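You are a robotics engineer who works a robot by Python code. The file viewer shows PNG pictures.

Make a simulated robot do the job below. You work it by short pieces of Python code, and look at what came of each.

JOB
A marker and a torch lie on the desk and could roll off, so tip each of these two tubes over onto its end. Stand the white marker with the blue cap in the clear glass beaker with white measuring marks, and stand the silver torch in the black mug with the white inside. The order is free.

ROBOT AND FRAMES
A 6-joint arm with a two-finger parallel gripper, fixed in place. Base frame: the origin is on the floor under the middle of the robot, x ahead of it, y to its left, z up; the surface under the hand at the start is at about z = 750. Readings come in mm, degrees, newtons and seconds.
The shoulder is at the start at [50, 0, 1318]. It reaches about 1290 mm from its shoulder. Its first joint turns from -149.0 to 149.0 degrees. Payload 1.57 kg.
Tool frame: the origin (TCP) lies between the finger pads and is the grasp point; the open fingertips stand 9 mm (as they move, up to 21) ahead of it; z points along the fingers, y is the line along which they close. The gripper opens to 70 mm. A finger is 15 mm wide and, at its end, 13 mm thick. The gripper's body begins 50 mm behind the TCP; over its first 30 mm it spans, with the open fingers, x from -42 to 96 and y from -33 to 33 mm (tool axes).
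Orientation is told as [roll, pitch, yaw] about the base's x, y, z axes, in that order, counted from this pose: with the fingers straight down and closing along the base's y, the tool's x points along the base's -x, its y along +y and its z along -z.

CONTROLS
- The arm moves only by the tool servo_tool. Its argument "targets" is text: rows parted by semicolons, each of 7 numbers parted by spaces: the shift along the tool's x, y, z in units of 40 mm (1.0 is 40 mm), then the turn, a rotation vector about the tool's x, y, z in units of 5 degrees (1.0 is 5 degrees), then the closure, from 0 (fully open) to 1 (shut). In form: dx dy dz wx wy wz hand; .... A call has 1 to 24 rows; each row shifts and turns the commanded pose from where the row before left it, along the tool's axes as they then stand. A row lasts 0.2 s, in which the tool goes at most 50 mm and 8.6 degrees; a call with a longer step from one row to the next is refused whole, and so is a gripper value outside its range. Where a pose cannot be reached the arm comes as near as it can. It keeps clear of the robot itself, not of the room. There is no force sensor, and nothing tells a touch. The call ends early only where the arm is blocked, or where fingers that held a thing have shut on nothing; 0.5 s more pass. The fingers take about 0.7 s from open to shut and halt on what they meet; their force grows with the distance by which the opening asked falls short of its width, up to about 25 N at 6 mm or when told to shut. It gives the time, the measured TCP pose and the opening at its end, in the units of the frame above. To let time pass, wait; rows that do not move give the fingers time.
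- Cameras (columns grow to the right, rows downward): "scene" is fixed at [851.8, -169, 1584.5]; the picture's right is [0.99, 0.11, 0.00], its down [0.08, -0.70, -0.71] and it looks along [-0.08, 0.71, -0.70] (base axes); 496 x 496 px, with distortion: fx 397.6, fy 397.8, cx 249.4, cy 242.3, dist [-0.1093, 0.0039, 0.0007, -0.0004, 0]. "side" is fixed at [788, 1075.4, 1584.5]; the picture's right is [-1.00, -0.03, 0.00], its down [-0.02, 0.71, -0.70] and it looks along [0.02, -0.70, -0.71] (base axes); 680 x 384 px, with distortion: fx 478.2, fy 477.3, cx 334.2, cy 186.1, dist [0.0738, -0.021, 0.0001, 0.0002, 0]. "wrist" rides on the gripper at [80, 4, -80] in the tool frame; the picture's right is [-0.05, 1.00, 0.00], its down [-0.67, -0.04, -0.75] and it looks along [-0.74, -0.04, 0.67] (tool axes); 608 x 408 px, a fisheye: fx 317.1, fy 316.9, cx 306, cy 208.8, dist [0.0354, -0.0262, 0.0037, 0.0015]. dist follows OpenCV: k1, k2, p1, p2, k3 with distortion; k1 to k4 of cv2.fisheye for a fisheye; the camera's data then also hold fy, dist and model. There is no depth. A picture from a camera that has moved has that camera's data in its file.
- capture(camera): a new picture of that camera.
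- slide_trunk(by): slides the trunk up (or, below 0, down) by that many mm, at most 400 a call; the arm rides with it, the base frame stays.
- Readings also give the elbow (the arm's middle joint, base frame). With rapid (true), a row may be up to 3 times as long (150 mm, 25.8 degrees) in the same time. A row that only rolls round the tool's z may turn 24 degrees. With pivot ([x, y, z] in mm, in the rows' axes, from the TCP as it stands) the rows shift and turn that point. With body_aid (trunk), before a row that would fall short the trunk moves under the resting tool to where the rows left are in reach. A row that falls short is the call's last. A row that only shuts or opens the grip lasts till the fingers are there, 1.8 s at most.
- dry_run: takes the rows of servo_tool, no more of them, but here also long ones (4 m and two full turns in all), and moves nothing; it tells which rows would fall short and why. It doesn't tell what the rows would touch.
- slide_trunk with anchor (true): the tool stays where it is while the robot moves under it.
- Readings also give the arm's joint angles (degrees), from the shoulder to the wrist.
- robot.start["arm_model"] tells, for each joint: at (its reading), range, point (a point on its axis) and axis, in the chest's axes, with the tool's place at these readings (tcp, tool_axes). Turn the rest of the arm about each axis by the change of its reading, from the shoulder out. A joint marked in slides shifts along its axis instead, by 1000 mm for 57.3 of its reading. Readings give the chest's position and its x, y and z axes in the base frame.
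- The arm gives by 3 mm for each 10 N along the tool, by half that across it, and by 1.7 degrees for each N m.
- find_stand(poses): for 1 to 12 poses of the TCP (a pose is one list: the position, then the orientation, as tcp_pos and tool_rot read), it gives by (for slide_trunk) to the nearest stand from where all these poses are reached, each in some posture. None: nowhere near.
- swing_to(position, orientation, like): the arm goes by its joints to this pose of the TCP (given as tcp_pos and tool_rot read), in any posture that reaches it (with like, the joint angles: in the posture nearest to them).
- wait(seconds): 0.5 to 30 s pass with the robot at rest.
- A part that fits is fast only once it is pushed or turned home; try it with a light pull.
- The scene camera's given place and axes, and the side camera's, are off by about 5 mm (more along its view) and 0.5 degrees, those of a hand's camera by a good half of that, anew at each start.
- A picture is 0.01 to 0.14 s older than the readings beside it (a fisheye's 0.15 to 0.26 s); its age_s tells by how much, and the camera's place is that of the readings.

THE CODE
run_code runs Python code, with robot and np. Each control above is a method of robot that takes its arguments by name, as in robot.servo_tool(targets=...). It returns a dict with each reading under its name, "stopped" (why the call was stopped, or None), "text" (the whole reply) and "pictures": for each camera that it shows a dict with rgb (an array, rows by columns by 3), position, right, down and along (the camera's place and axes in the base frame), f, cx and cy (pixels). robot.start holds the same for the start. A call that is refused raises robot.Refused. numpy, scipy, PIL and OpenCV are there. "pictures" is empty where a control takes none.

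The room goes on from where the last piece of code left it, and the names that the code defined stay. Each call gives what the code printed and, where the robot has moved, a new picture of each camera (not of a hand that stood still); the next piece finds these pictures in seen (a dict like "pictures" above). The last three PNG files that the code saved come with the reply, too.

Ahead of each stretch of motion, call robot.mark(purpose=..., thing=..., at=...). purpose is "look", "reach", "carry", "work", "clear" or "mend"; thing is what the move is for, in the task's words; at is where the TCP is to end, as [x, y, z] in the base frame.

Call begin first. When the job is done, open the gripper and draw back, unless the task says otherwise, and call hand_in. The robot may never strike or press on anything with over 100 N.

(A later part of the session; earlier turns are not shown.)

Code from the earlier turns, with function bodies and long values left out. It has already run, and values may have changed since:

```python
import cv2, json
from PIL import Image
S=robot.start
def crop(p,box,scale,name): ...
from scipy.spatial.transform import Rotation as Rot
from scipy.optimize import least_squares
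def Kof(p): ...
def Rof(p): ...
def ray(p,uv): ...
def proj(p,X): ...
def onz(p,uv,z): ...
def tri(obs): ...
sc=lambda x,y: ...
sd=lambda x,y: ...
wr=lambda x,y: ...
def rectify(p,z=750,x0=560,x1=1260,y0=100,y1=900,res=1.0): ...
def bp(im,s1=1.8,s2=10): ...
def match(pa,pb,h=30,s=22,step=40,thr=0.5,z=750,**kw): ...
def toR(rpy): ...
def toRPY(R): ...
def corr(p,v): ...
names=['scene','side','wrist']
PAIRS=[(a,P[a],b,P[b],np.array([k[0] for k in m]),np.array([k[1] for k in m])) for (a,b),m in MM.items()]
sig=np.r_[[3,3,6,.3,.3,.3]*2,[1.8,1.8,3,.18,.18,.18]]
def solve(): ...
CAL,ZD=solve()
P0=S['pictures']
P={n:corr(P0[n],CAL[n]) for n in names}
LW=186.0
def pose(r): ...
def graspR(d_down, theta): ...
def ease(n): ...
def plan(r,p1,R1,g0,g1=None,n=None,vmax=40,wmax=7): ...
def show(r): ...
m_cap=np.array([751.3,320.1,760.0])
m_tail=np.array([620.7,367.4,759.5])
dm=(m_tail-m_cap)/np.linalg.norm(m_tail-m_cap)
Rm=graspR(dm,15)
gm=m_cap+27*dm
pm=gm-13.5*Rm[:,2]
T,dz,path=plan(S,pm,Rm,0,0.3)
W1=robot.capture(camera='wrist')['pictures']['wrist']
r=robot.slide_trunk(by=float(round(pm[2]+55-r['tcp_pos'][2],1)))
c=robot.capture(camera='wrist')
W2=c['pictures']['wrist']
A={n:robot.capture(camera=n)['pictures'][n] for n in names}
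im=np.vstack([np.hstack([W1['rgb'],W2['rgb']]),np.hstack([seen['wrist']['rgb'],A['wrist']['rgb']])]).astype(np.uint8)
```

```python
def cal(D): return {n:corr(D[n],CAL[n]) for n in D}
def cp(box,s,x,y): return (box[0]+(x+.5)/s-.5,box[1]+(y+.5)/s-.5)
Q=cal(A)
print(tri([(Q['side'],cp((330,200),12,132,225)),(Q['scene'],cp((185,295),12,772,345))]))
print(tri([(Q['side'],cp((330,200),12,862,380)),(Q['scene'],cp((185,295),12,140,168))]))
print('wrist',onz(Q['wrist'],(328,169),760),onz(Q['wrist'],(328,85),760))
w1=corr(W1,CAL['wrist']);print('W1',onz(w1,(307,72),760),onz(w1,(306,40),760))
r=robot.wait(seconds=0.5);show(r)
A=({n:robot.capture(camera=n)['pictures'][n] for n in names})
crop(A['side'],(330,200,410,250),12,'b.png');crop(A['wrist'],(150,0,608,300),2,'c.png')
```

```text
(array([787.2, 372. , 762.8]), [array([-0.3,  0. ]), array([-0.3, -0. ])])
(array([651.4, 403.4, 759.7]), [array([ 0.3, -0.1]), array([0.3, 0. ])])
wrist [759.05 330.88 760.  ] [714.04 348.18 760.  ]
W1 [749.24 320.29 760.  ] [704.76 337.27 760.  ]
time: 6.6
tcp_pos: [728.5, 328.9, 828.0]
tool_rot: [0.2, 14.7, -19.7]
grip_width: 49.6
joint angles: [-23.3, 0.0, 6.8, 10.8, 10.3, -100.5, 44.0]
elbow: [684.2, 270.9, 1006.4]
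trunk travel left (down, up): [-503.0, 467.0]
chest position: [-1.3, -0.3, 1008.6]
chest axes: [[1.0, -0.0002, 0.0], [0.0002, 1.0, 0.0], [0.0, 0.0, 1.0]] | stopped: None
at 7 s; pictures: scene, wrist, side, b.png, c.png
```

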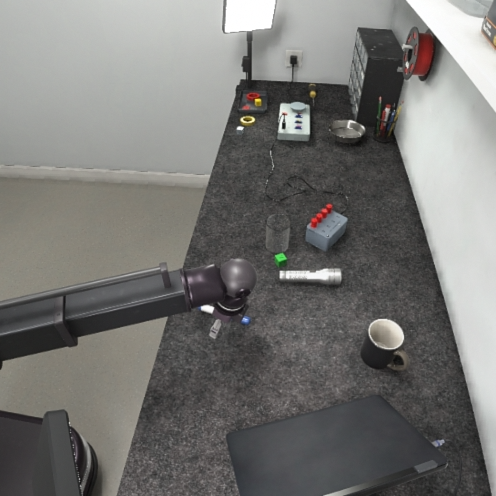

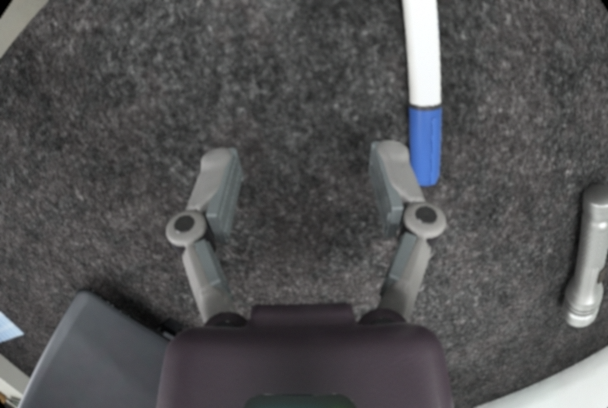

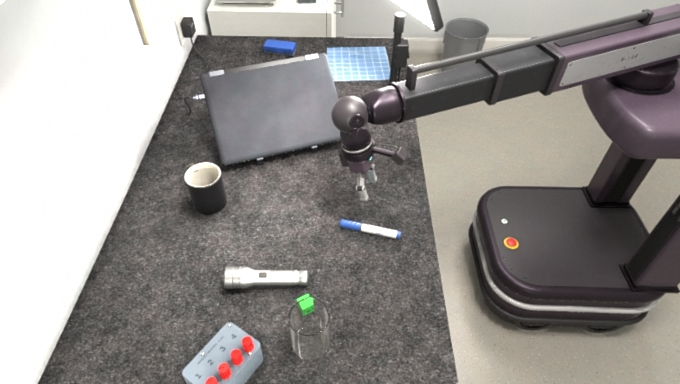

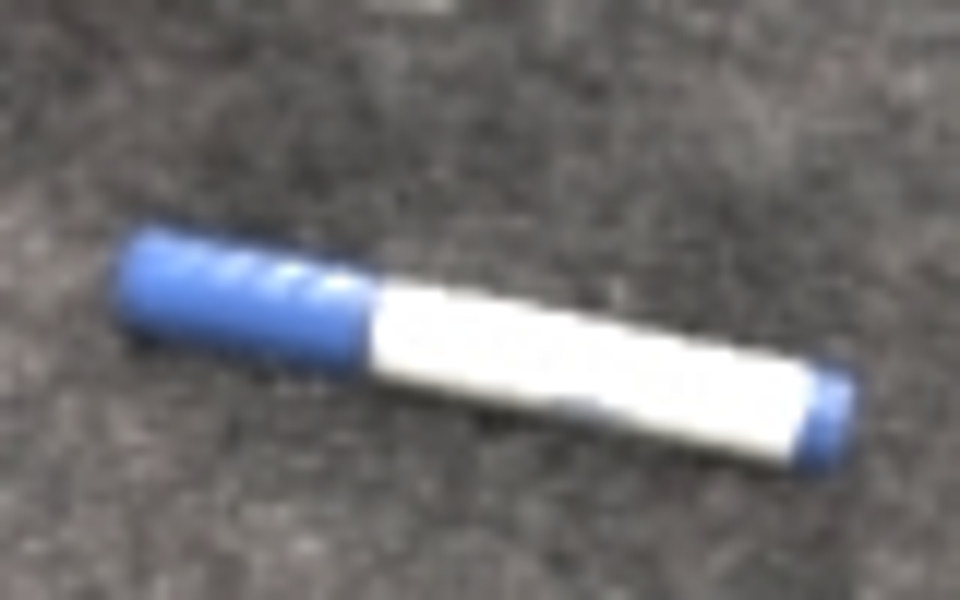

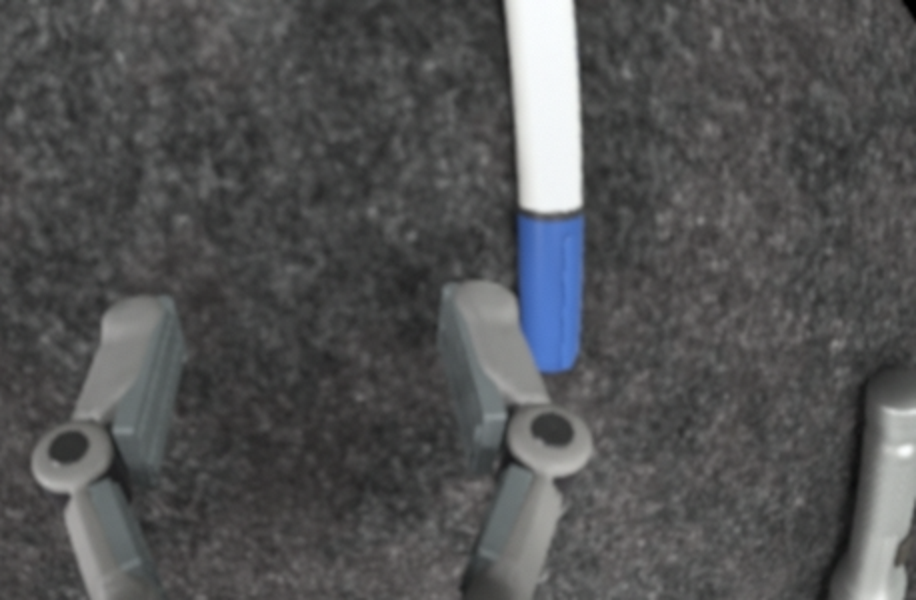

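```python
Aprev=A
r=robot.wait(seconds=1.0);print(r['time'])
A=({n:robot.capture(camera=n)['pictures'][n] for n in names})
def bluec(p,box):
    im=p['rgb'].astype(float);x0,y0,x1,y1=box;w=np.clip(im[y0:y1,x0:x1,2]-im[y0:y1,x0:x1,0]-25,0,None);Y,X=np.mgrid[y0:y1,x0:x1]
    return np.array([(w*X).sum(),(w*Y).sum()])/w.sum()
for D in(Aprev,A): print(bluec(D['side'],(300,200,375,270)),bluec(D['wrist'],(350,60,520,250)))
W2=A['wrist']
for nm,w,kw in(('W1',W1,dict(y0=0)),('W2',W2,dict(x0=580,x1=1000,y0=100,y1=580,step=25,h=24,s=8))):
    for n in('scene','side'):
        m=match(corr(P0[n],CAL[n]),corr(w,CAL['wrist']),thr=0.6,**kw);d=np.array([k[3] for k in m]);print(nm,n,len(m),np.median(d,0),d.std(0))
        PAIRS.append((n,P0[n],'wrist',w,np.array([k[0] for k in m]),np.array([k[1] for k in m])))
CAL0=CAL;CAL,ZD=solve()
crop(A['side'],(330,200,410,250),12,'b.png');crop(A['wrist'],(350,0,500,220),5,'c.png');crop(A['scene'],(185,295,265,345),12,'a.png')
```

```text
7.6
[349.3 224.3] [425.39 145.56]
[349.3  224.29] [425.38 145.55]
W1 scene 116 [-0.44  0.96  0.  ] [1.16 2.55 0.  ]
W1 side 78 [-0.52  1.13  0.  ] [2.13 2.59 0.  ]
W2 scene 82 [0.13 2.   0.  ] [0.92 0.77 0.  ]
W2 side 65 [0.29 2.31 0.  ] [0.71 0.76 0.  ]
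rms 0.6484919686692452
[[ 0.12  0.53 -1.11 -0.01 -0.04  0.07]
 [-0.81  0.62 -5.93  0.28 -0.08 -0.01]
 [ 2.01  4.6   4.25  0.38 -0.52 -0.01]] 749.7413692556858
[[1.2  0.79 1.57 0.03 0.07 0.06]
 [1.11 1.58 0.81 0.03 0.07 0.06]
 [0.98 0.89 0.93 0.02 0.05 0.07]] 1.254162013689664
at 8 s; pictures: scene, wrist, side, b.png, c.png, a.png
```

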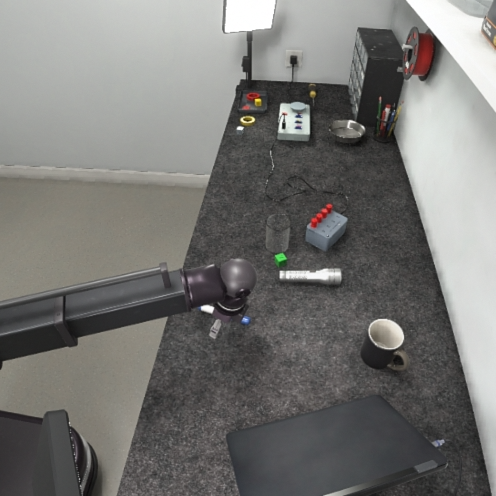

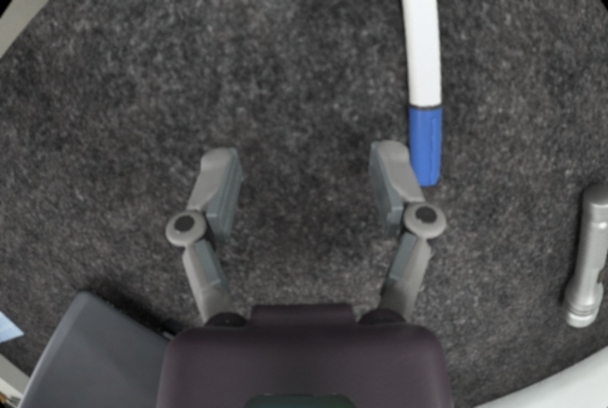

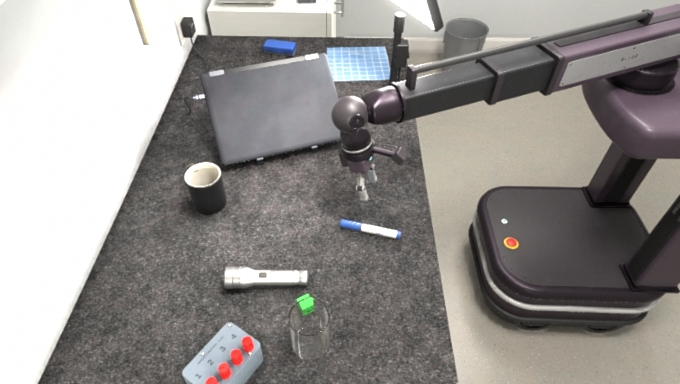

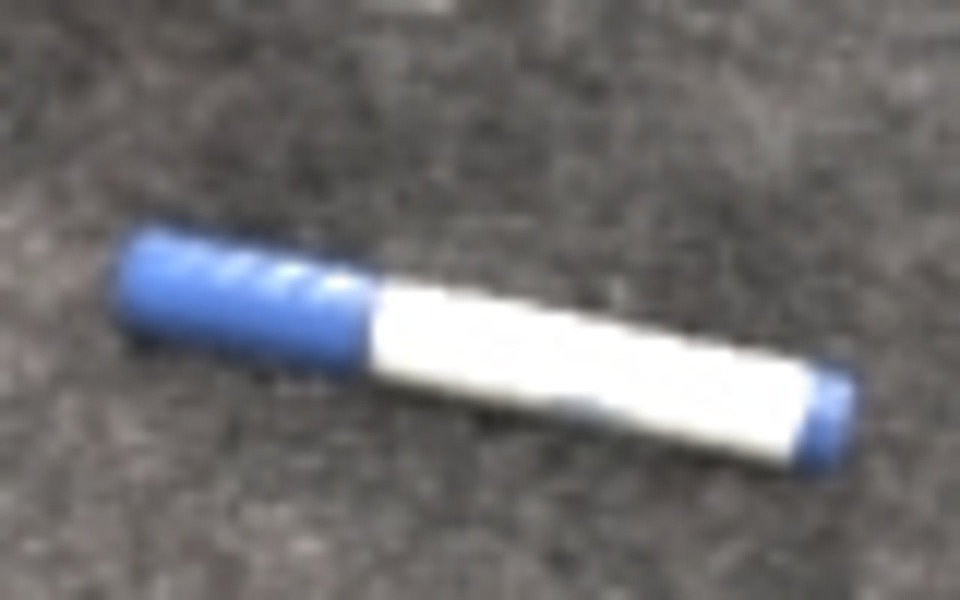

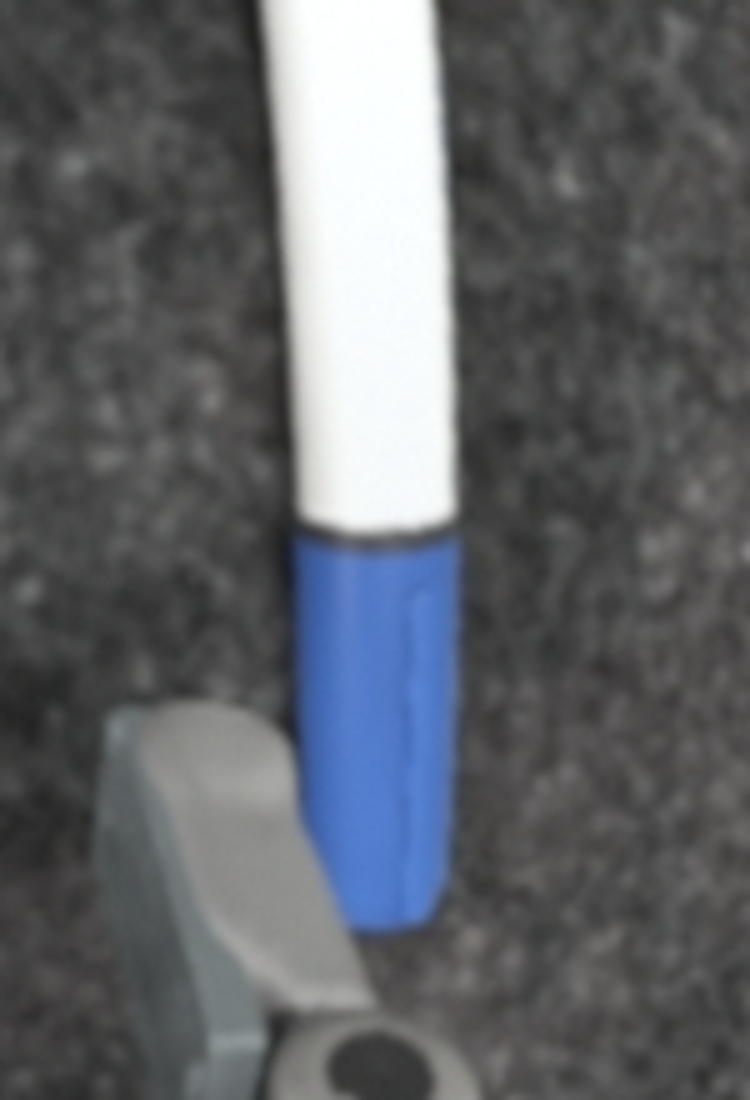

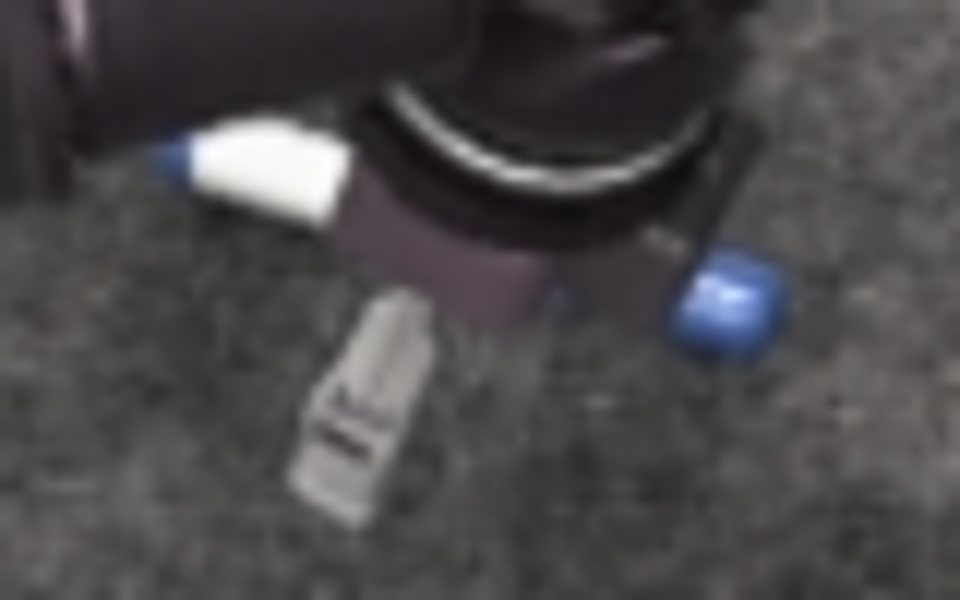

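```python
def intool(rr,w):
    p,R=pose(rr);return R.T@(np.array(w['position'])-p),(Rof(w)@R).round(4)
print(intool(S,P0['wrist'])[0],intool(dict(tcp_pos=[730.6,327.9,1138.7],tool_rot=[0.3,14.8,-19.8]),W1)[0],intool(r,W2)[0])
def solve(sp=0.7,sr=0.12):
    ids=[]
    for a,pa,b,pb,_,_ in PAIRS:
        if b=='wrist' and id(pb) not in ids: ids.append(id(pb))
    sg=np.r_[sig,3,([sp]*3+[sr]*3)*len(ids)]
    def res(v):
        C={n:v[6*i:6*i+6] for i,n in enumerate(names)};z=750+v[18];r=[]
        for a,pa,b,pb,ua,ub in PAIRS:
            cb=C[b]
            if b=='wrist': k=19+6*ids.index(id(pb));cb=cb+v[k:k+6]
            d=(onz(corr(pa,C[a]),ua,z)-onz(corr(pb,cb),ub,z))[:,:2].ravel()/0.6
            r.append(np.sign(d)*np.sqrt(np.log1p(d*d)))
        return np.r_[np.concatenate(r),v/sg]
    s=least_squares(res,np.r_[np.concatenate([CAL[n] for n in names]),np.zeros(len(sg)-18)],x_scale=sg,jac='3-point',max_nfev=40)
    sd_=np.sqrt(np.diag(np.linalg.inv(s.jac.T@s.jac)))
    print('med',np.median(np.abs(s.fun[:-len(sg)]))*.6);print(s.x[:18].reshape(3,6),750+s.x[18],'+-',sd_[18]);print(s.x[19:].reshape(-1,6))
    return {n:s.x[6*i:6*i+6] for i,n in enumerate(names)},750+s.x[18],dict(zip(ids,s.x[19:].reshape(-1,6)))
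CAL,ZD,EX=solve()
def cal(D): return {n:corr(D[n],CAL[n]+EX.get(id(D[n]),0)) for n in D}
Q=cal(A)
print(tri([(Q['side'],cp((330,200),12,112,277)),(Q['scene'],cp((185,295),12,788,315)),(Q['wrist'],cp((350,0),5,375,915))]))
print(tri([(Q['side'],cp((330,200),12,368,326)),(Q['wrist'],cp((350,0),5,377,532))]))
print(tri([(Q['side'],cp((330,200),12,853,424)),(Q['scene'],cp((185,295),12,152,155))]))
w=Q['wrist']
for (xl,xr,y) in[(262,436,10),(276,447,200),(291,456,400),(296,458,510),(294,461,570),(297,459,700)]:
    a=ray(w,cp((350,0),5,xl,y));b=ray(w,cp((350,0),5,xr,y));c=(a+b)/np.linalg.norm(a+b);t=(ZD+9.5-w['position'][2])/c[2]
    print(w['position']+t*c,'dia',2*t*np.sin(np.arccos(a@b)/2))
# finger symmetry in the wrist picture
p,R=pose(r)
for uv in[(184,224),(426,215.5),(237,150),(372,143)]:
    o=R.T@(w['position']-p);d=R.T@ray(w,uv);print(o+d*(7.5-o[0])/d[0])
```

```text
[ 81.39   3.14 -78.  ] [ 81.24   3.64 -79.05] [ 79.6    4.71 -78.66]
med 0.15766066671191395
[[-2.53  1.16 -0.38  0.09 -0.02 -0.02]
 [ 1.39  0.6  -0.71  0.22 -0.14 -0.07]
 [ 0.29  2.22  3.74  0.32 -0.27 -0.  ]] 749.2152171859079 +- 1.5650424847628759
[[ 0.59  0.22  0.2  -0.02 -0.08  0.03]
 [ 0.44 -0.24  0.28  0.12 -0.01 -0.02]
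 [-0.98  0.35 -0.28  0.04 -0.03 -0.01]]
(array([791.3, 382.3, 758.3]), [array([ 0., -0.]), array([-0. ,  0.1]), array([0.6, 0.1])])
(array([743.6, 393. , 758.1]), [array([0., 0.]), array([-0.,  0.])])
(array([653.6, 410.6, 754.3]), [array([ 0.5, -0.1]), array([0.5, 0.1])])
[688.48 406.12 758.72] dia 17.50221715916363
[707.83 401.11 758.72] dia 17.661605879237843
[728.85 396.27 758.72] dia 17.71185113319566
[740.87 393.45 758.72] dia 17.840322473649337
[747.6  391.8  758.72] dia 18.672481991829684
[762.87 388.2  758.72] dia 18.793597634439532
[  7.5  -35.44 -22.34]
[  7.5   34.91 -22.41]
[  7.5  -24.1   11.31]
[ 7.5  24.22 11.95]
at 8 s; pictures: none, as the robot has not moved
```

```python
dm=np.array([-0.9724,0.2334,-0.004]);Rm=graspR(dm,15);gm=np.array([763.3,388.1,758.7]);pm=gm-13.6*Rm[:,2]
T,dz,path=plan(r,pm,Rm,0.3,vmax=30);print(pm,dz,len(path))
robot.mark(purpose='reach',thing='white marker with the blue cap',at=pm.round(1).tolist())
r=robot.servo_tool(targets=T);show(r)
b=bluec(robot.capture(camera='side')['pictures']['side'],(300,200,375,270));print(b)
w=corr(robot.capture(camera='wrist')['pictures']['wrist'],CAL['wrist']);X=onz(w,bluec(w,(250,60,370,220)),759);print(X)
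if r['stopped'] is None and np.linalg.norm(X[:2]-gm[:2])<8:
    r=robot.slide_trunk(by=float(round(pm[2]-r['tcp_pos'][2],1)));show(r)
```

```text
[766.67 387.29 771.85] -56.20681770226429 4
time: 8.8
tcp_pos: [768.9, 386.9, 829.5]
tool_rot: [-0.5, 15.0, -14.1]
grip_width: 49.6
joint angles: [-26.1, 0.0, 8.7, 12.6, 9.5, -101.6, 41.2]
elbow: [726.3, 331.2, 1007.9]
joints allow a turn about the tool's z of: [130.0, -210.0]
trunk travel left (down, up): [-503.0, 467.0]
chest position: [-1.3, -0.3, 1008.6]
chest axes: [[1.0, -0.0001, 0.0], [0.0001, 1.0, 0.0], [0.0, 0.0, 1.0]] | stopped: None
[350.06 224.49]
[766.18 387.27 759.  ]
time: 10.0
tcp_pos: [767.3, 386.1, 770.2]
tool_rot: [-0.3, 15.0, -14.1]
grip_width: 49.6
joint angles: [-26.1, 0.0, 8.7, 12.6, 9.6, -101.6, 41.2]
elbow: [725.9, 328.9, 950.3]
trunk travel left (down, up): [-445.0, 525.0]
chest position: [-0.5, -0.1, 949.7]
chest axes: [[1.0, -0.0001, 0.0001], [0.0001, 1.0, 0.0], [-0.0001, 0.0, 1.0]] | stopped: None
at 10 s; pictures: scene, wrist, side
```

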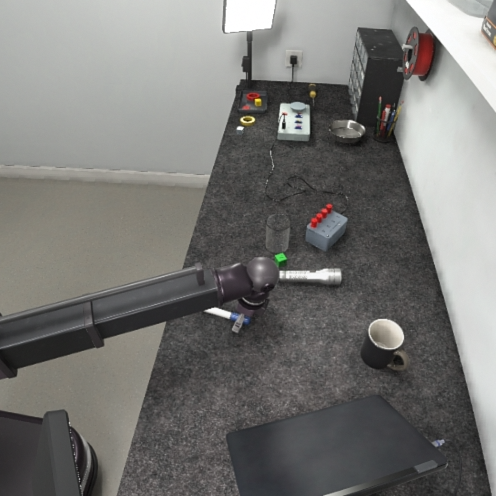

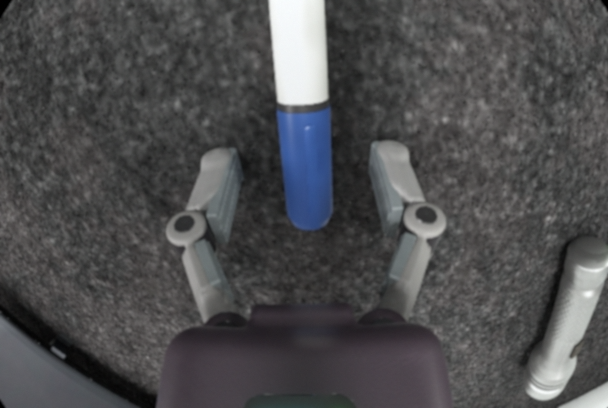

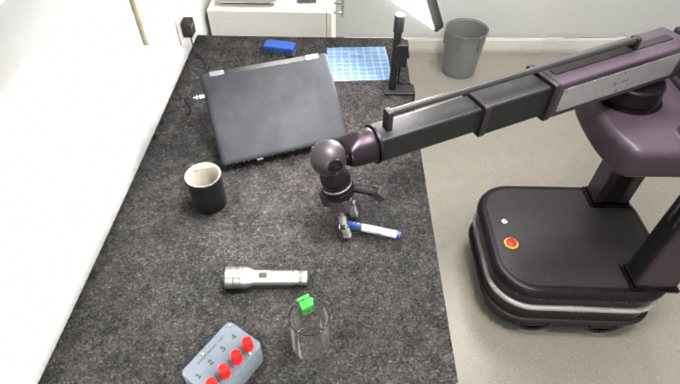

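```python
W3=seen['wrist']
r=robot.servo_tool(targets='0 0 0 0 0 0 1');show(r);rg=r
# calibration with the lowest picture, then container fits
for n in('scene','side'):
    m=match(corr(P0[n],CAL[n]),corr(W3,CAL['wrist']),thr=0.6,x0=640,x1=980,y0=200,y1=580,step=22,h=22,s=8);d=np.array([k[3] for k in m]);print(n,len(m),np.median(d,0),d.std(0))
    PAIRS.append((n,P0[n],'wrist',W3,np.array([k[0] for k in m]),np.array([k[1] for k in m])))
CAL,ZD,EX=solve();P=cal(P0)
def circ(c,rad,n=240):
    t=np.linspace(0,2*np.pi,n);return np.array(c)+rad*np.c_[np.cos(t),np.sin(t),0*t]
def fitcirc(obs,x0):
    def f(v): return [np.linalg.norm(onz(p,uv,v[2])[:2]-v[:2])-v[3] for p,uv in obs]
    s=least_squares(f,x0);return s.x,np.abs(s.fun).max()
print('beaker',fitcirc([sd(476,672),sd(638,665),sd(555,741),sd(500,722),sd(615,718),sd(500,614),sd(612,611),sd(548,589),sc(427,132),sc(521,130),sc(474,96),sc(474,165),wr(1087,520),wr(1000,466),wr(922,535)],[838,660,841,35]))
print('mug outer',fitcirc([sd(58,105),sd(206,90),sd(140,48),sd(122,149),sc(833,566),sc(976,588),sc(895,517),sc(915,639),wr(113,972),wr(273,980),wr(190,928),wr(198,1023)],[1092,320,844,40]))
```

```text
time: 11.2
tcp_pos: [768.3, 386.0, 770.8]
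tool_rot: [0.1, 14.7, -13.7]
grip_width: 17.7
joint angles: [-26.1, 0.0, 8.7, 12.6, 9.6, -101.3, 40.8]
elbow: [726.1, 332.0, 950.7]
joints allow a turn about the tool's z of: [130.0, -210.0]
trunk travel left (down, up): [-445.0, 525.0]
chest position: [-1.8, -0.0, 949.9]
chest axes: [[1.0, -0.0001, 0.002], [0.0001, 1.0, 0.0008], [-0.002, -0.0008, 1.0]] | stopped: None
scene 46 [0.33 1.26 0.  ] [0.37 0.6  0.  ]
side 32 [ 0.51 -0.03  0.  ] [0.29 0.47 0.  ]
med 0.1576887851381044
[[-2.48  1.11  0.67  0.09 -0.01 -0.01]
 [ 1.61  0.58  0.32  0.22 -0.13 -0.06]
 [ 0.24  2.12  4.05  0.32 -0.27 -0.01]] 749.5402318961807 +- 1.4887518505112258
[[ 0.63  0.29  0.23 -0.01 -0.09  0.04]
 [ 0.61 -0.21  0.25  0.13 -0.02 -0.  ]
 [-0.8   0.56 -0.63  0.04 -0.05  0.  ]
 [-0.4  -0.32  0.37 -0.02  0.03 -0.05]]
beaker (array([839.01, 660.49, 842.21,  34.97]), np.float64(2.5710893196131437))
mug outer (array([1093.99,  321.83,  844.93,   39.9 ]), np.float64(2.033024008148864))
at 11 s; pictures: scene, wrist, side
```

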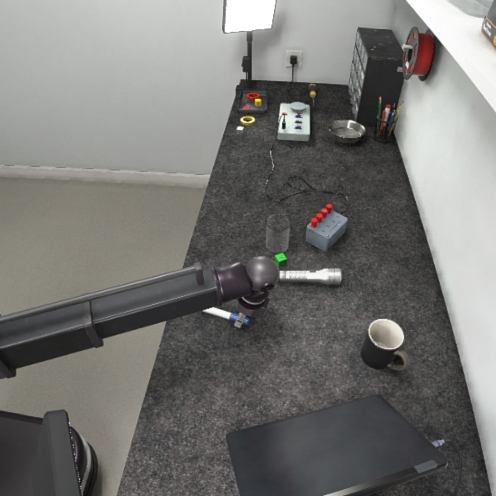

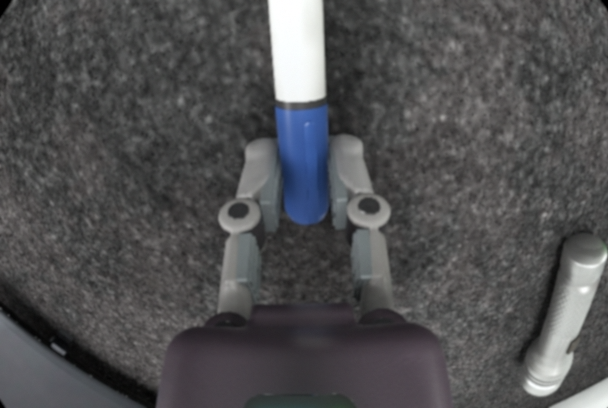

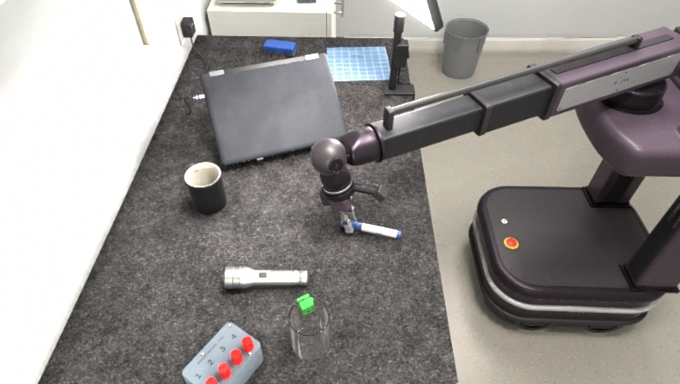

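```python
BK=np.array([839.0,660.5,842.2]);MG=np.array([1094.0,321.8,844.9])
def placeR(c,d_tool):
    # tool orientation that makes d_tool point straight down with the fingers pointing away from the column
    u=np.r_[np.array(c[:2])-[50,0],0];u/=np.linalg.norm(u)
    d=np.array(d_tool)/np.linalg.norm(d_tool);e=np.array([0,0,1.])-d*d[2];e/=np.linalg.norm(e)
    dn=np.array([0,0,-1.]);return np.c_[dn,u,np.cross(dn,u)]@np.c_[d,e,np.cross(d,e)].T
d_t=np.array([np.cos(np.radians(15)),0,np.sin(np.radians(15))]);tail_t=np.array([0,0,13.])+112*d_t
Rp=placeR(BK,d_t);pp=np.r_[BK[:2],754]-Rp@tail_t;print(pp,toRPY(Rp))
robot.mark(purpose='carry',thing='white marker with the blue cap',at=pp.round(1).tolist())
r=robot.slide_trunk(by=90);show(r)
A=({n:robot.capture(camera=n)['pictures'][n] for n in names})
crop(A['side'],(325,165,425,225),10,'b.png');crop(A['wrist'],(220,0,400,240),4,'c.png');crop(A['scene'],(175,255,275,320),10,'a.png')
```

```text
[829.37 652.44 869.36] [  0.   -75.    39.93]
time: 12.8
tcp_pos: [768.3, 385.8, 859.9]
tool_rot: [-0.1, 14.7, -13.8]
grip_width: 17.7
joint angles: [-26.2, 0.0, 8.7, 12.6, 9.5, -101.2, 40.8]
elbow: [722.0, 330.9, 1040.8]
trunk travel left (down, up): [-535.0, 435.0]
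chest position: [0.0, 0.4, 1040.5]
chest axes: [[1.0, -0.0001, -0.0001], [0.0001, 1.0, -0.0001], [0.0001, 0.0001, 1.0]] | stopped: None
at 13 s; pictures: scene, wrist, side, b.png, c.png, a.png
```

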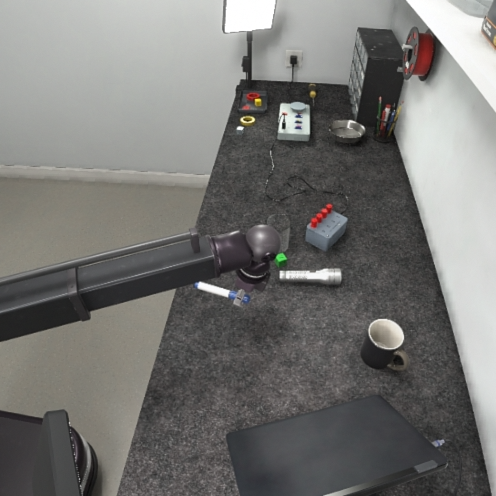

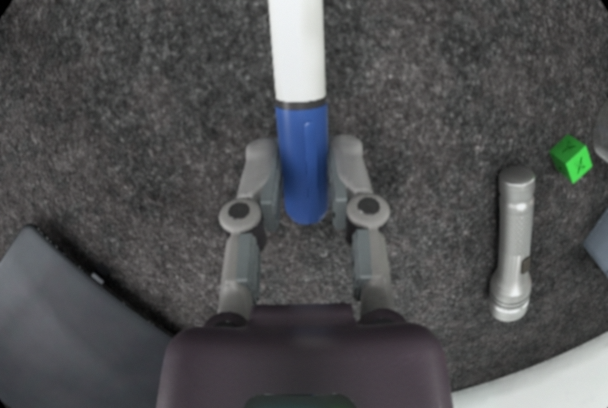

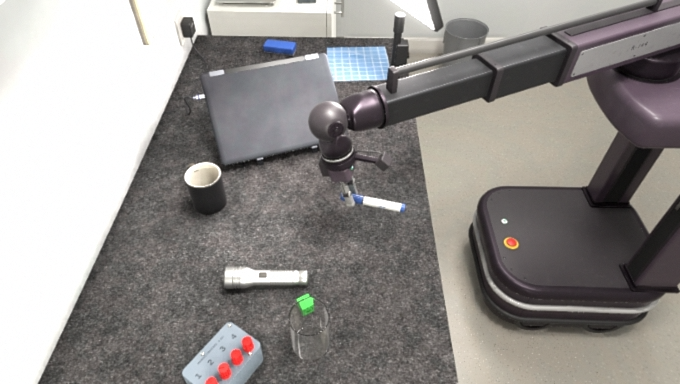

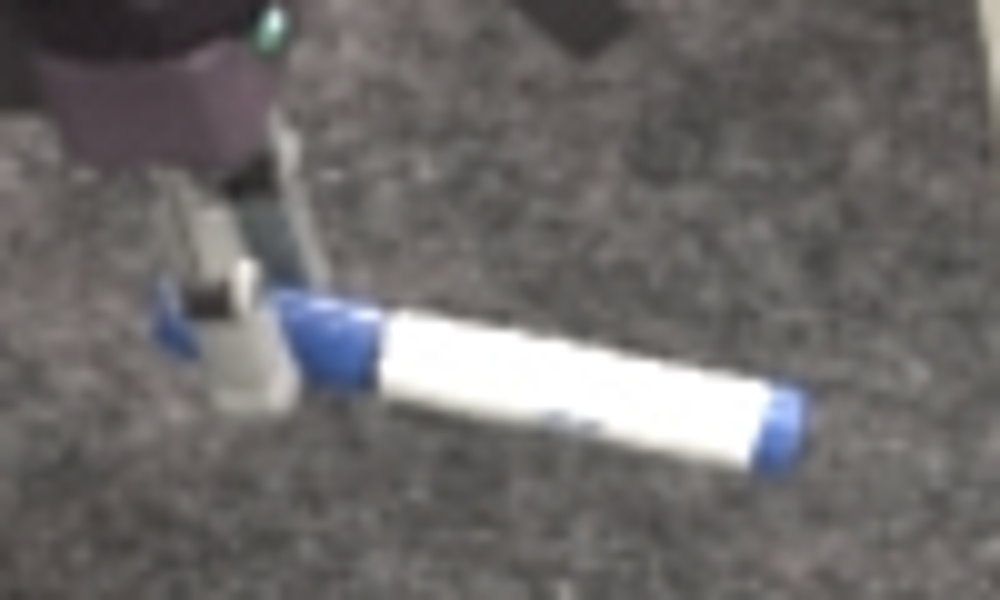

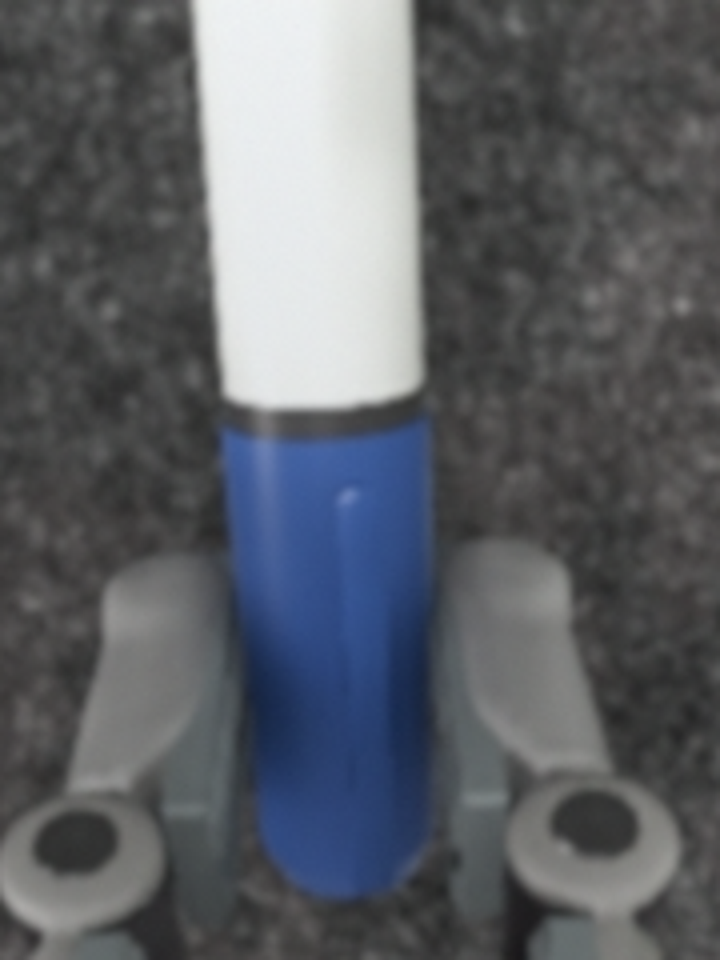

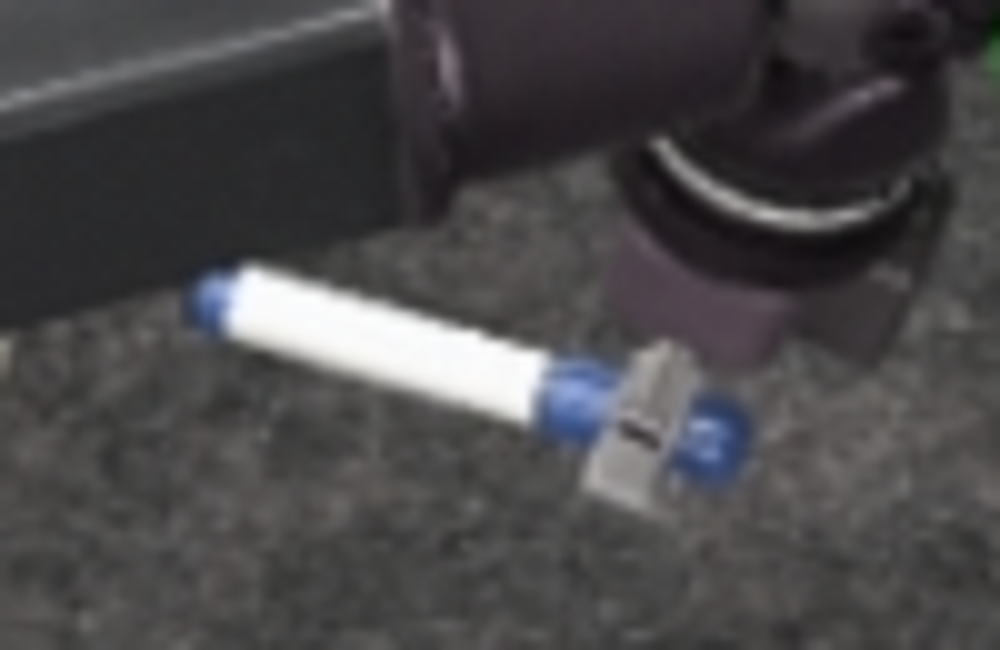

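```python
Q=cal(A);p,R=pose(r);W4=A['wrist']
def tl(X): return R.T@(np.array(X)-p)
for o in([(Q['side'],cp((325,165),10,800,433)),(Q['scene'],cp((175,255),10,190,296))],[(Q['side'],cp((325,165),10,380,352)),(Q['scene'],cp((175,255),10,545,392)),(Q['wrist'],cp((220,0),4,325,402))],[(Q['side'],cp((325,165),10,152,313)),(Q['scene'],cp((175,255),10,752,448))]):
    X,e=tri(o);print(X,e,tl(X))
w=Q['wrist']
for (xl,xr,y) in[(193,413,10),(207,420,200),(221,425,370)]:
    a=ray(w,cp((220,0),4,xl,y));b=ray(w,cp((220,0),4,xr,y));c=(a+b)/np.linalg.norm(a+b);t=17.7/2/np.sin(np.arccos(a@b)/2)
    print(tl(w['position']+t*c))
def plan(r,p1,R1,g0,g1=None,n=None,vmax=40,wmax=7,lead=1.0):
    # lead>1: the turn runs ahead of the shift; lead<1: it lags
    p0,Ra=pose(r);g1=g0 if g1 is None else g1
    w0=p0-LW*Ra[:,2];w1=np.array(p1,float)-LW*R1[:,2];dz=w1[2]-w0[2];w1[2]=w0[2]
    rv=Rot.from_matrix(Ra.T@R1).as_rotvec()
    for N in ([n] if n else range(1,25)):
        rows=[];path=[];p,R=p0,Ra
        for s in ease(N):
            sr,st=(s,s**lead) if lead>=1 else (s**(1/lead),s)
            Rn=Ra@Rot.from_rotvec(rv*sr).as_matrix();pn=w0+(w1-w0)*st+LW*Rn[:,2]
            rows.append(np.r_[R.T@(pn-p)/40,np.degrees(Rot.from_matrix(R.T@Rn).as_rotvec())/5,g0+(g1-g0)*s]);p,R=pn,Rn;path.append((p,R))
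        rows=np.array(rows)
        if np.linalg.norm(rows[:,:3],axis=1).max()*40<=vmax and np.linalg.norm(rows[:,3:6],axis=1).max()*5<=wmax: break
    return ';'.join(' '.join('%.4f'%v for v in row) for row in rows),dz,path
T,dz,path=plan(r,pp,Rp,1,lead=1.3);print(dz,len(path))
for q,Rq in path:
    t=q+Rq@tail_t;print(t,'to beaker',np.linalg.norm(t[:2]-BK[:2]).round(0),'to cube',np.linalg.norm(t[:2]-[852,590]).round(0))
print(robot.dry_run(targets=T)['text'])
```

```text
[654.1 412.3 846.1] [array([ 0.9, -0.2]), array([0.8, 0.1])] [109.89  -1.43  43.1 ]
[741.9 392.9 847.3] [array([ 0.1, -0.1]), array([ 0.6, -0.1]), array([-1.5, -2.8])] [23.24  0.63 19.12]
[790.2 382.3 846.4] [array([ 0., -0.]), array([0., 0.])] [-24.8    1.84   7.45]
[53.84  1.04 30.6 ]
[38.11  1.03 26.26]
[23.58  1.02 22.45]
-122.30653801963626 19
[658.38 413.19 844.8 ] to beaker 306.0 to cube 262.0
[664.23 413.84 839.17] to beaker 302.0 to cube 257.0
[673.79 416.26 830.4 ] to beaker 295.0 to cube 249.0
[687.29 421.64 819.5 ] to beaker 283.0 to cube 236.0
[703.02 430.11 809.13] to beaker 268.0 to cube 219.0
[719.01 440.79 801.14] to beaker 250.0 to cube 200.0
[735.06 453.48 795.62] to beaker 232.0 to cube 180.0
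[750.91 468.03 792.67] to beaker 212.0 to cube 158.0
[766.31 484.33 792.32] to beaker 191.0 to cube 136.0
[780.95 502.23 794.57] to beaker 169.0 to cube 113.0
[794.55 521.6  799.4 ] to beaker 146.0 to cube 89.0
[806.81 542.31 806.74] to beaker 122.0 to cube 66.0
[817.46 564.2  816.48] to beaker 99.0 to cube 43.0
[826.24 587.13 828.48] to beaker 74.0 to cube 26.0
[832.89 610.93 842.6 ] to beaker 50.0 to cube 28.0
[836.81 632.35 856.51] to beaker 28.0 to cube 45.0
[838.43 647.92 867.26] to beaker 13.0 to cube 59.0
[838.92 657.34 874.01] to beaker 3.0 to cube 69.0
[839.   660.5  876.31] to beaker 0.0 to cube 72.0
every row is in reach
at 13 s; pictures: scene, wrist, side
```

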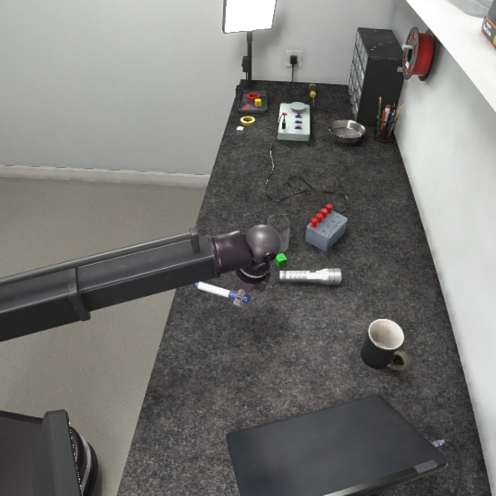

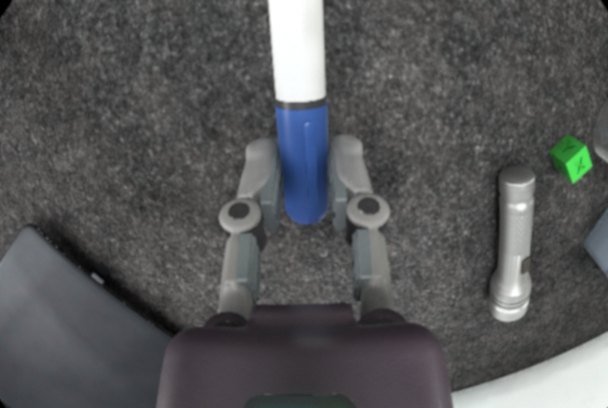

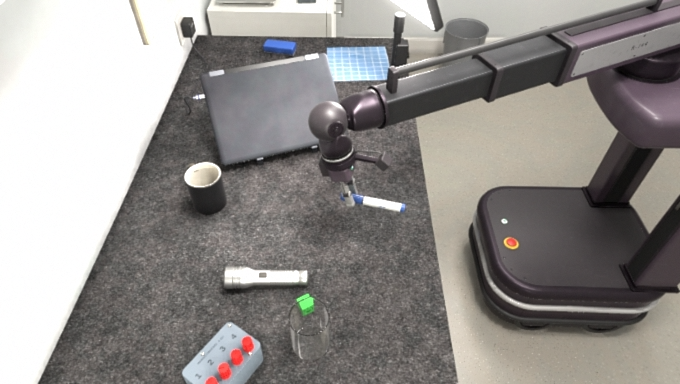

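```python
def plan2(r,p1,R1,g0,g1,N,rot,tra):
    # rot, tra: (first row, last row) of the turn and of the shift
    p0,Ra=pose(r)
    w0=p0-LW*Ra[:,2];w1=np.array(p1,float)-LW*R1[:,2];dz=w1[2]-w0[2];w1[2]=w0[2]
    rv=Rot.from_matrix(Ra.T@R1).as_rotvec()
    prof=lambda a,b:np.r_[np.zeros(a),ease(b-a),np.ones(N-b)]
    rows=[];path=[];p,R=p0,Ra
    for sr,st,s in zip(prof(*rot),prof(*tra),ease(N)):
        Rn=Ra@Rot.from_rotvec(rv*sr).as_matrix();pn=w0+(w1-w0)*st+LW*Rn[:,2]
        rows.append(np.r_[R.T@(pn-p)/40,np.degrees(Rot.from_matrix(R.T@Rn).as_rotvec())/5,g0+(g1-g0)*s]);p,R=pn,Rn;path.append((p,R))
    rows=np.array(rows);print('max step',np.linalg.norm(rows[:,:3],axis=1).max()*40,np.linalg.norm(rows[:,3:6],axis=1).max()*5)
    return ';'.join(' '.join('%.4f'%v for v in row) for row in rows),dz,path
tail_t=np.array([0,0.3,14.])+113*d_t;pp=np.r_[BK[:2],754]-Rp@tail_t
T,dz,path=plan2(r,pp,Rp,1,1,22,(0,18),(3,22))
tt=np.array([q+Rq@tail_t for q,Rq in path]);dd=np.linalg.norm(tt[:,:2]-BK[:2],axis=1);print(np.c_[tt,dd][8:])
ok=robot.dry_run(targets=T)['text'];print(ok)
if 'every row' in ok and tt[dd<80,2].min()>858:
    r=robot.servo_tool(targets=T);show(r)
```

```text
max step 26.56569052172484 7.255007962663785
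[[790.36 470.77 791.63 195.87]
 [806.85 489.1  795.52 174.38]
 [822.31 508.57 802.33 152.84]
 [836.37 529.02 811.97 131.5 ]
 [848.66 550.31 824.28 110.61]
 [858.86 572.27 839.06  90.44]
 [864.81 593.23 853.83  72.05]
 [865.5  611.44 865.33  55.76]
 [862.11 626.71 872.58  40.94]
 [855.42 638.98 875.05  27.07]
 [848.24 648.39 875.05  15.23]
 [843.11 655.12 875.05   6.77]
 [840.03 659.15 875.05   1.69]
 [839.   660.5  875.05   0.  ]]
every row is in reach
at 13 s; pictures: scene, wrist, side
```

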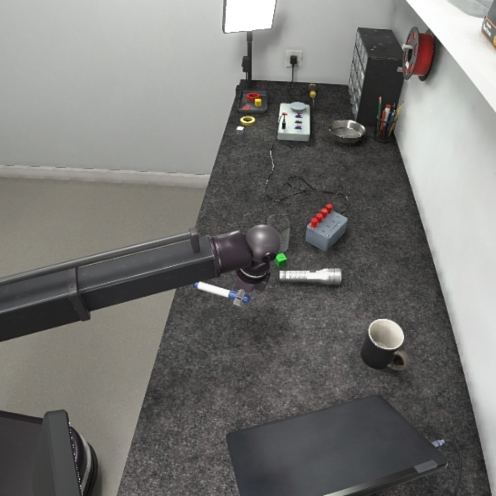

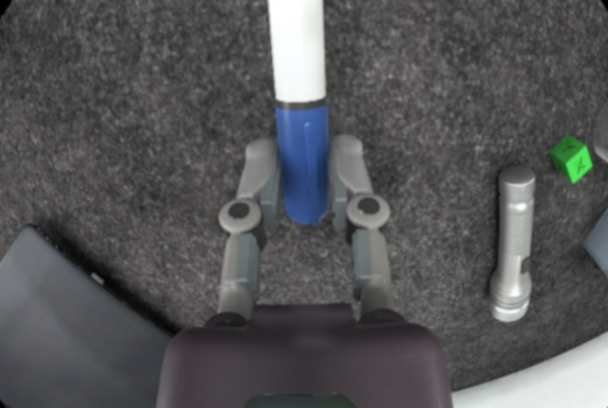

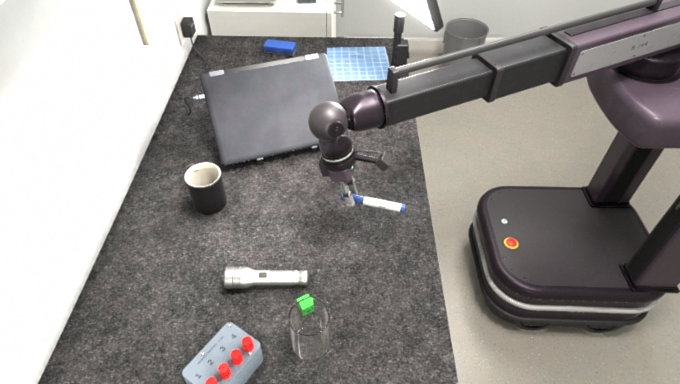

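```python
r=robot.servo_tool(targets=T);show(r)
p,R=pose(r);print('tail',p+R@tail_t,'axis',np.degrees(R@d_t))
A=({n:robot.capture(camera=n)['pictures'][n] for n in names});Q=cal(A)
def overlay(q,box,s,curves,name):
    im=Image.fromarray(q['rgb'].astype(np.uint8)).crop(box);im=np.array(im.resize((im.width*s,im.height*s),Image.BICUBIC))
    for c in curves:
        for u,v in (np.atleast_2d(proj(q,c))-box[:2]+.5)*s-.5: cv2.circle(im,(int(round(u)),int(round(v))),2,(255,0,0),-1)
    Image.fromarray(im).save(name)
cv=[circ(BK,35,24),circ(p+R@tail_t,7,10),circ(np.r_[BK[:2],750],34,24)]
overlay(Q['side'],(265,250,365,375),8,cv,'a.png');overlay(Q['scene'],(235,150,320,270),8,cv,'b.png')
```

```text
time: 17.5
tcp_pos: [829.0, 651.9, 990.7]
tool_rot: [1.0, -75.0, 38.9]
grip_width: 17.7
joint angles: [-40.0, 0.0, 8.4, 12.0, -0.7, -15.0, 1.0]
elbow: [619.3, 471.5, 1039.8]
joints allow a turn about the tool's z of: [170.0, -170.0]
trunk travel left (down, up): [-535.0, 435.0]
chest position: [0.1, -1.3, 1039.9]
chest axes: [[1.0, -0.0001, 0.0], [0.0001, 1.0, -0.0001], [0.0, 0.0001, 1.0]] | stopped: None
tail [838.85 661.21 874.08] axis [ -0.16   0.2  -57.3 ]
at 18 s; pictures: scene, wrist, side, a.png, b.png
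```

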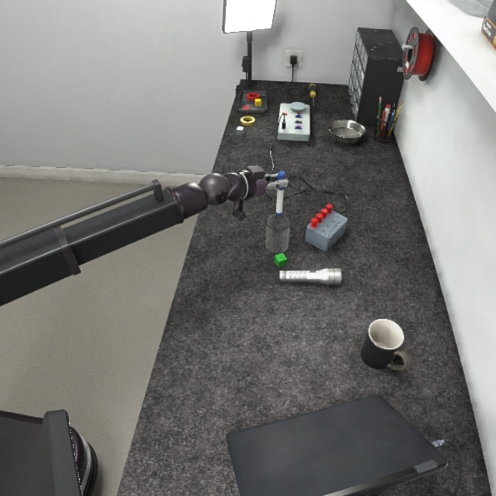

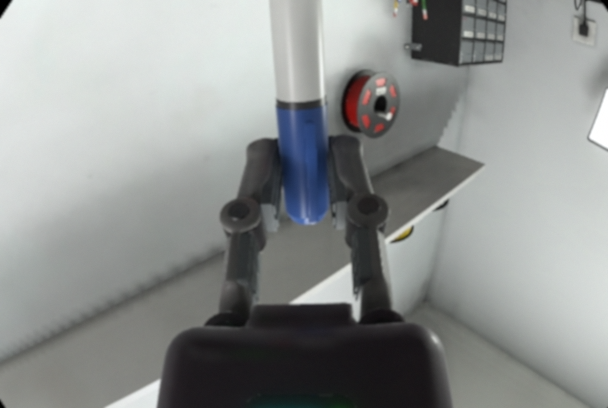

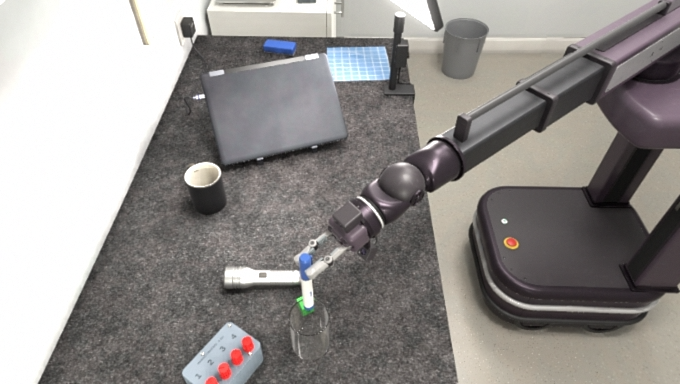

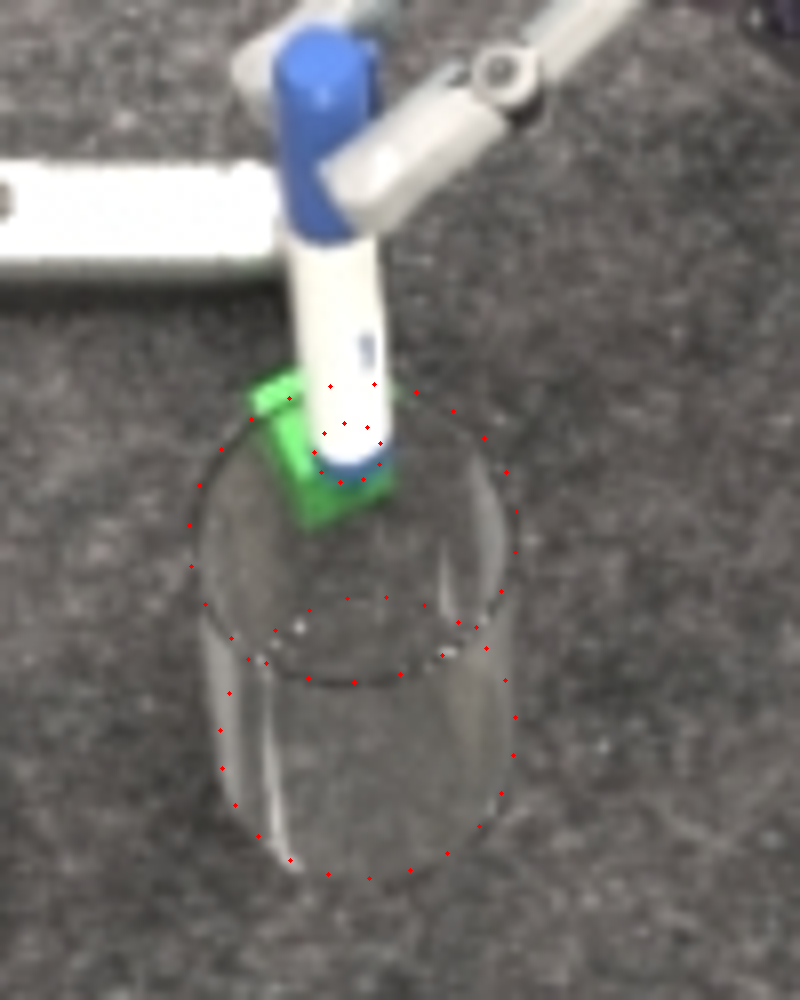

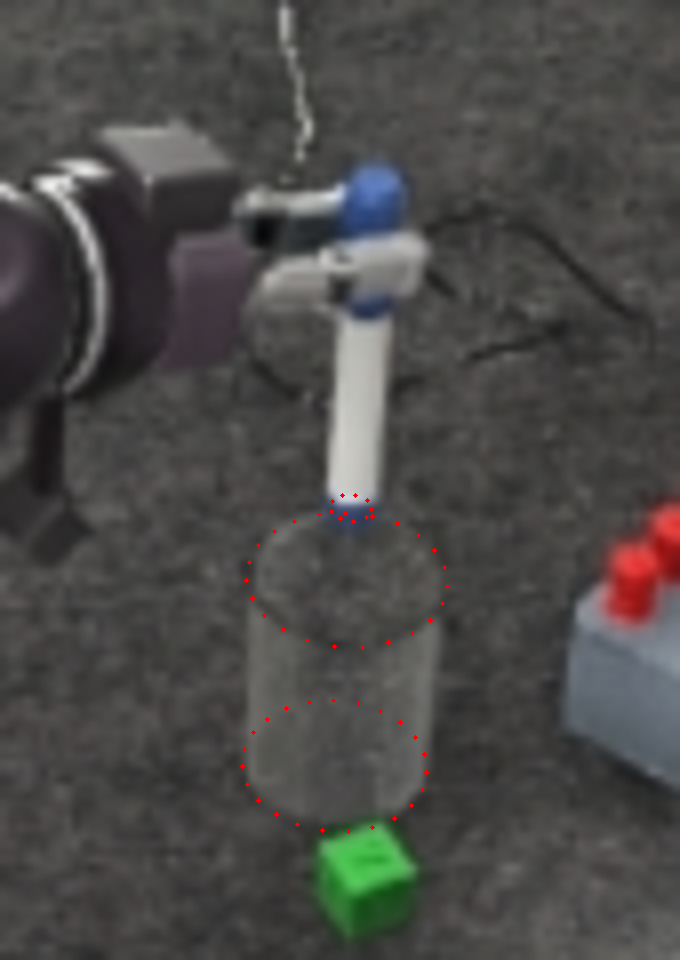

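```python
Wb=A['wrist']
r=robot.slide_trunk(by=-120);show(r)
p,R=pose(r);print('tail',p+R@tail_t,'axis',np.degrees(R@d_t))
A=({n:robot.capture(camera=n)['pictures'][n] for n in names});Q=cal(A)
print(bluec(Wb,(260,80,350,240)),bluec(A['wrist'],(260,80,350,240)))
cv=[circ(BK,35,24),circ(p+R@tail_t,7,10),circ(np.r_[BK[:2],750],34,24)]
overlay(Q['side'],(265,250,365,375),8,cv,'a.png');overlay(Q['scene'],(235,150,320,270),8,cv,'b.png')
```

```text
time: 19.2
tcp_pos: [830.7, 653.2, 870.9]
tool_rot: [0.4, -74.9, 39.4]
grip_width: 17.7
joint angles: [-40.0, 0.0, 8.4, 12.0, -0.6, -15.1, 0.7]
elbow: [616.8, 473.4, 918.4]
trunk travel left (down, up): [-415.0, 555.0]
chest position: [0.2, 1.5, 920.1]
chest axes: [[1.0, 0.0, -0.0001], [0.0, 1.0, -0.0002], [0.0001, 0.0002, 1.0]] | stopped: None
tail [840.61 662.12 754.25] axis [ -0.14   0.02 -57.3 ]
[303.5  164.99] [303.5  167.93]
at 19 s; pictures: scene, wrist, side, a.png, b.png
```

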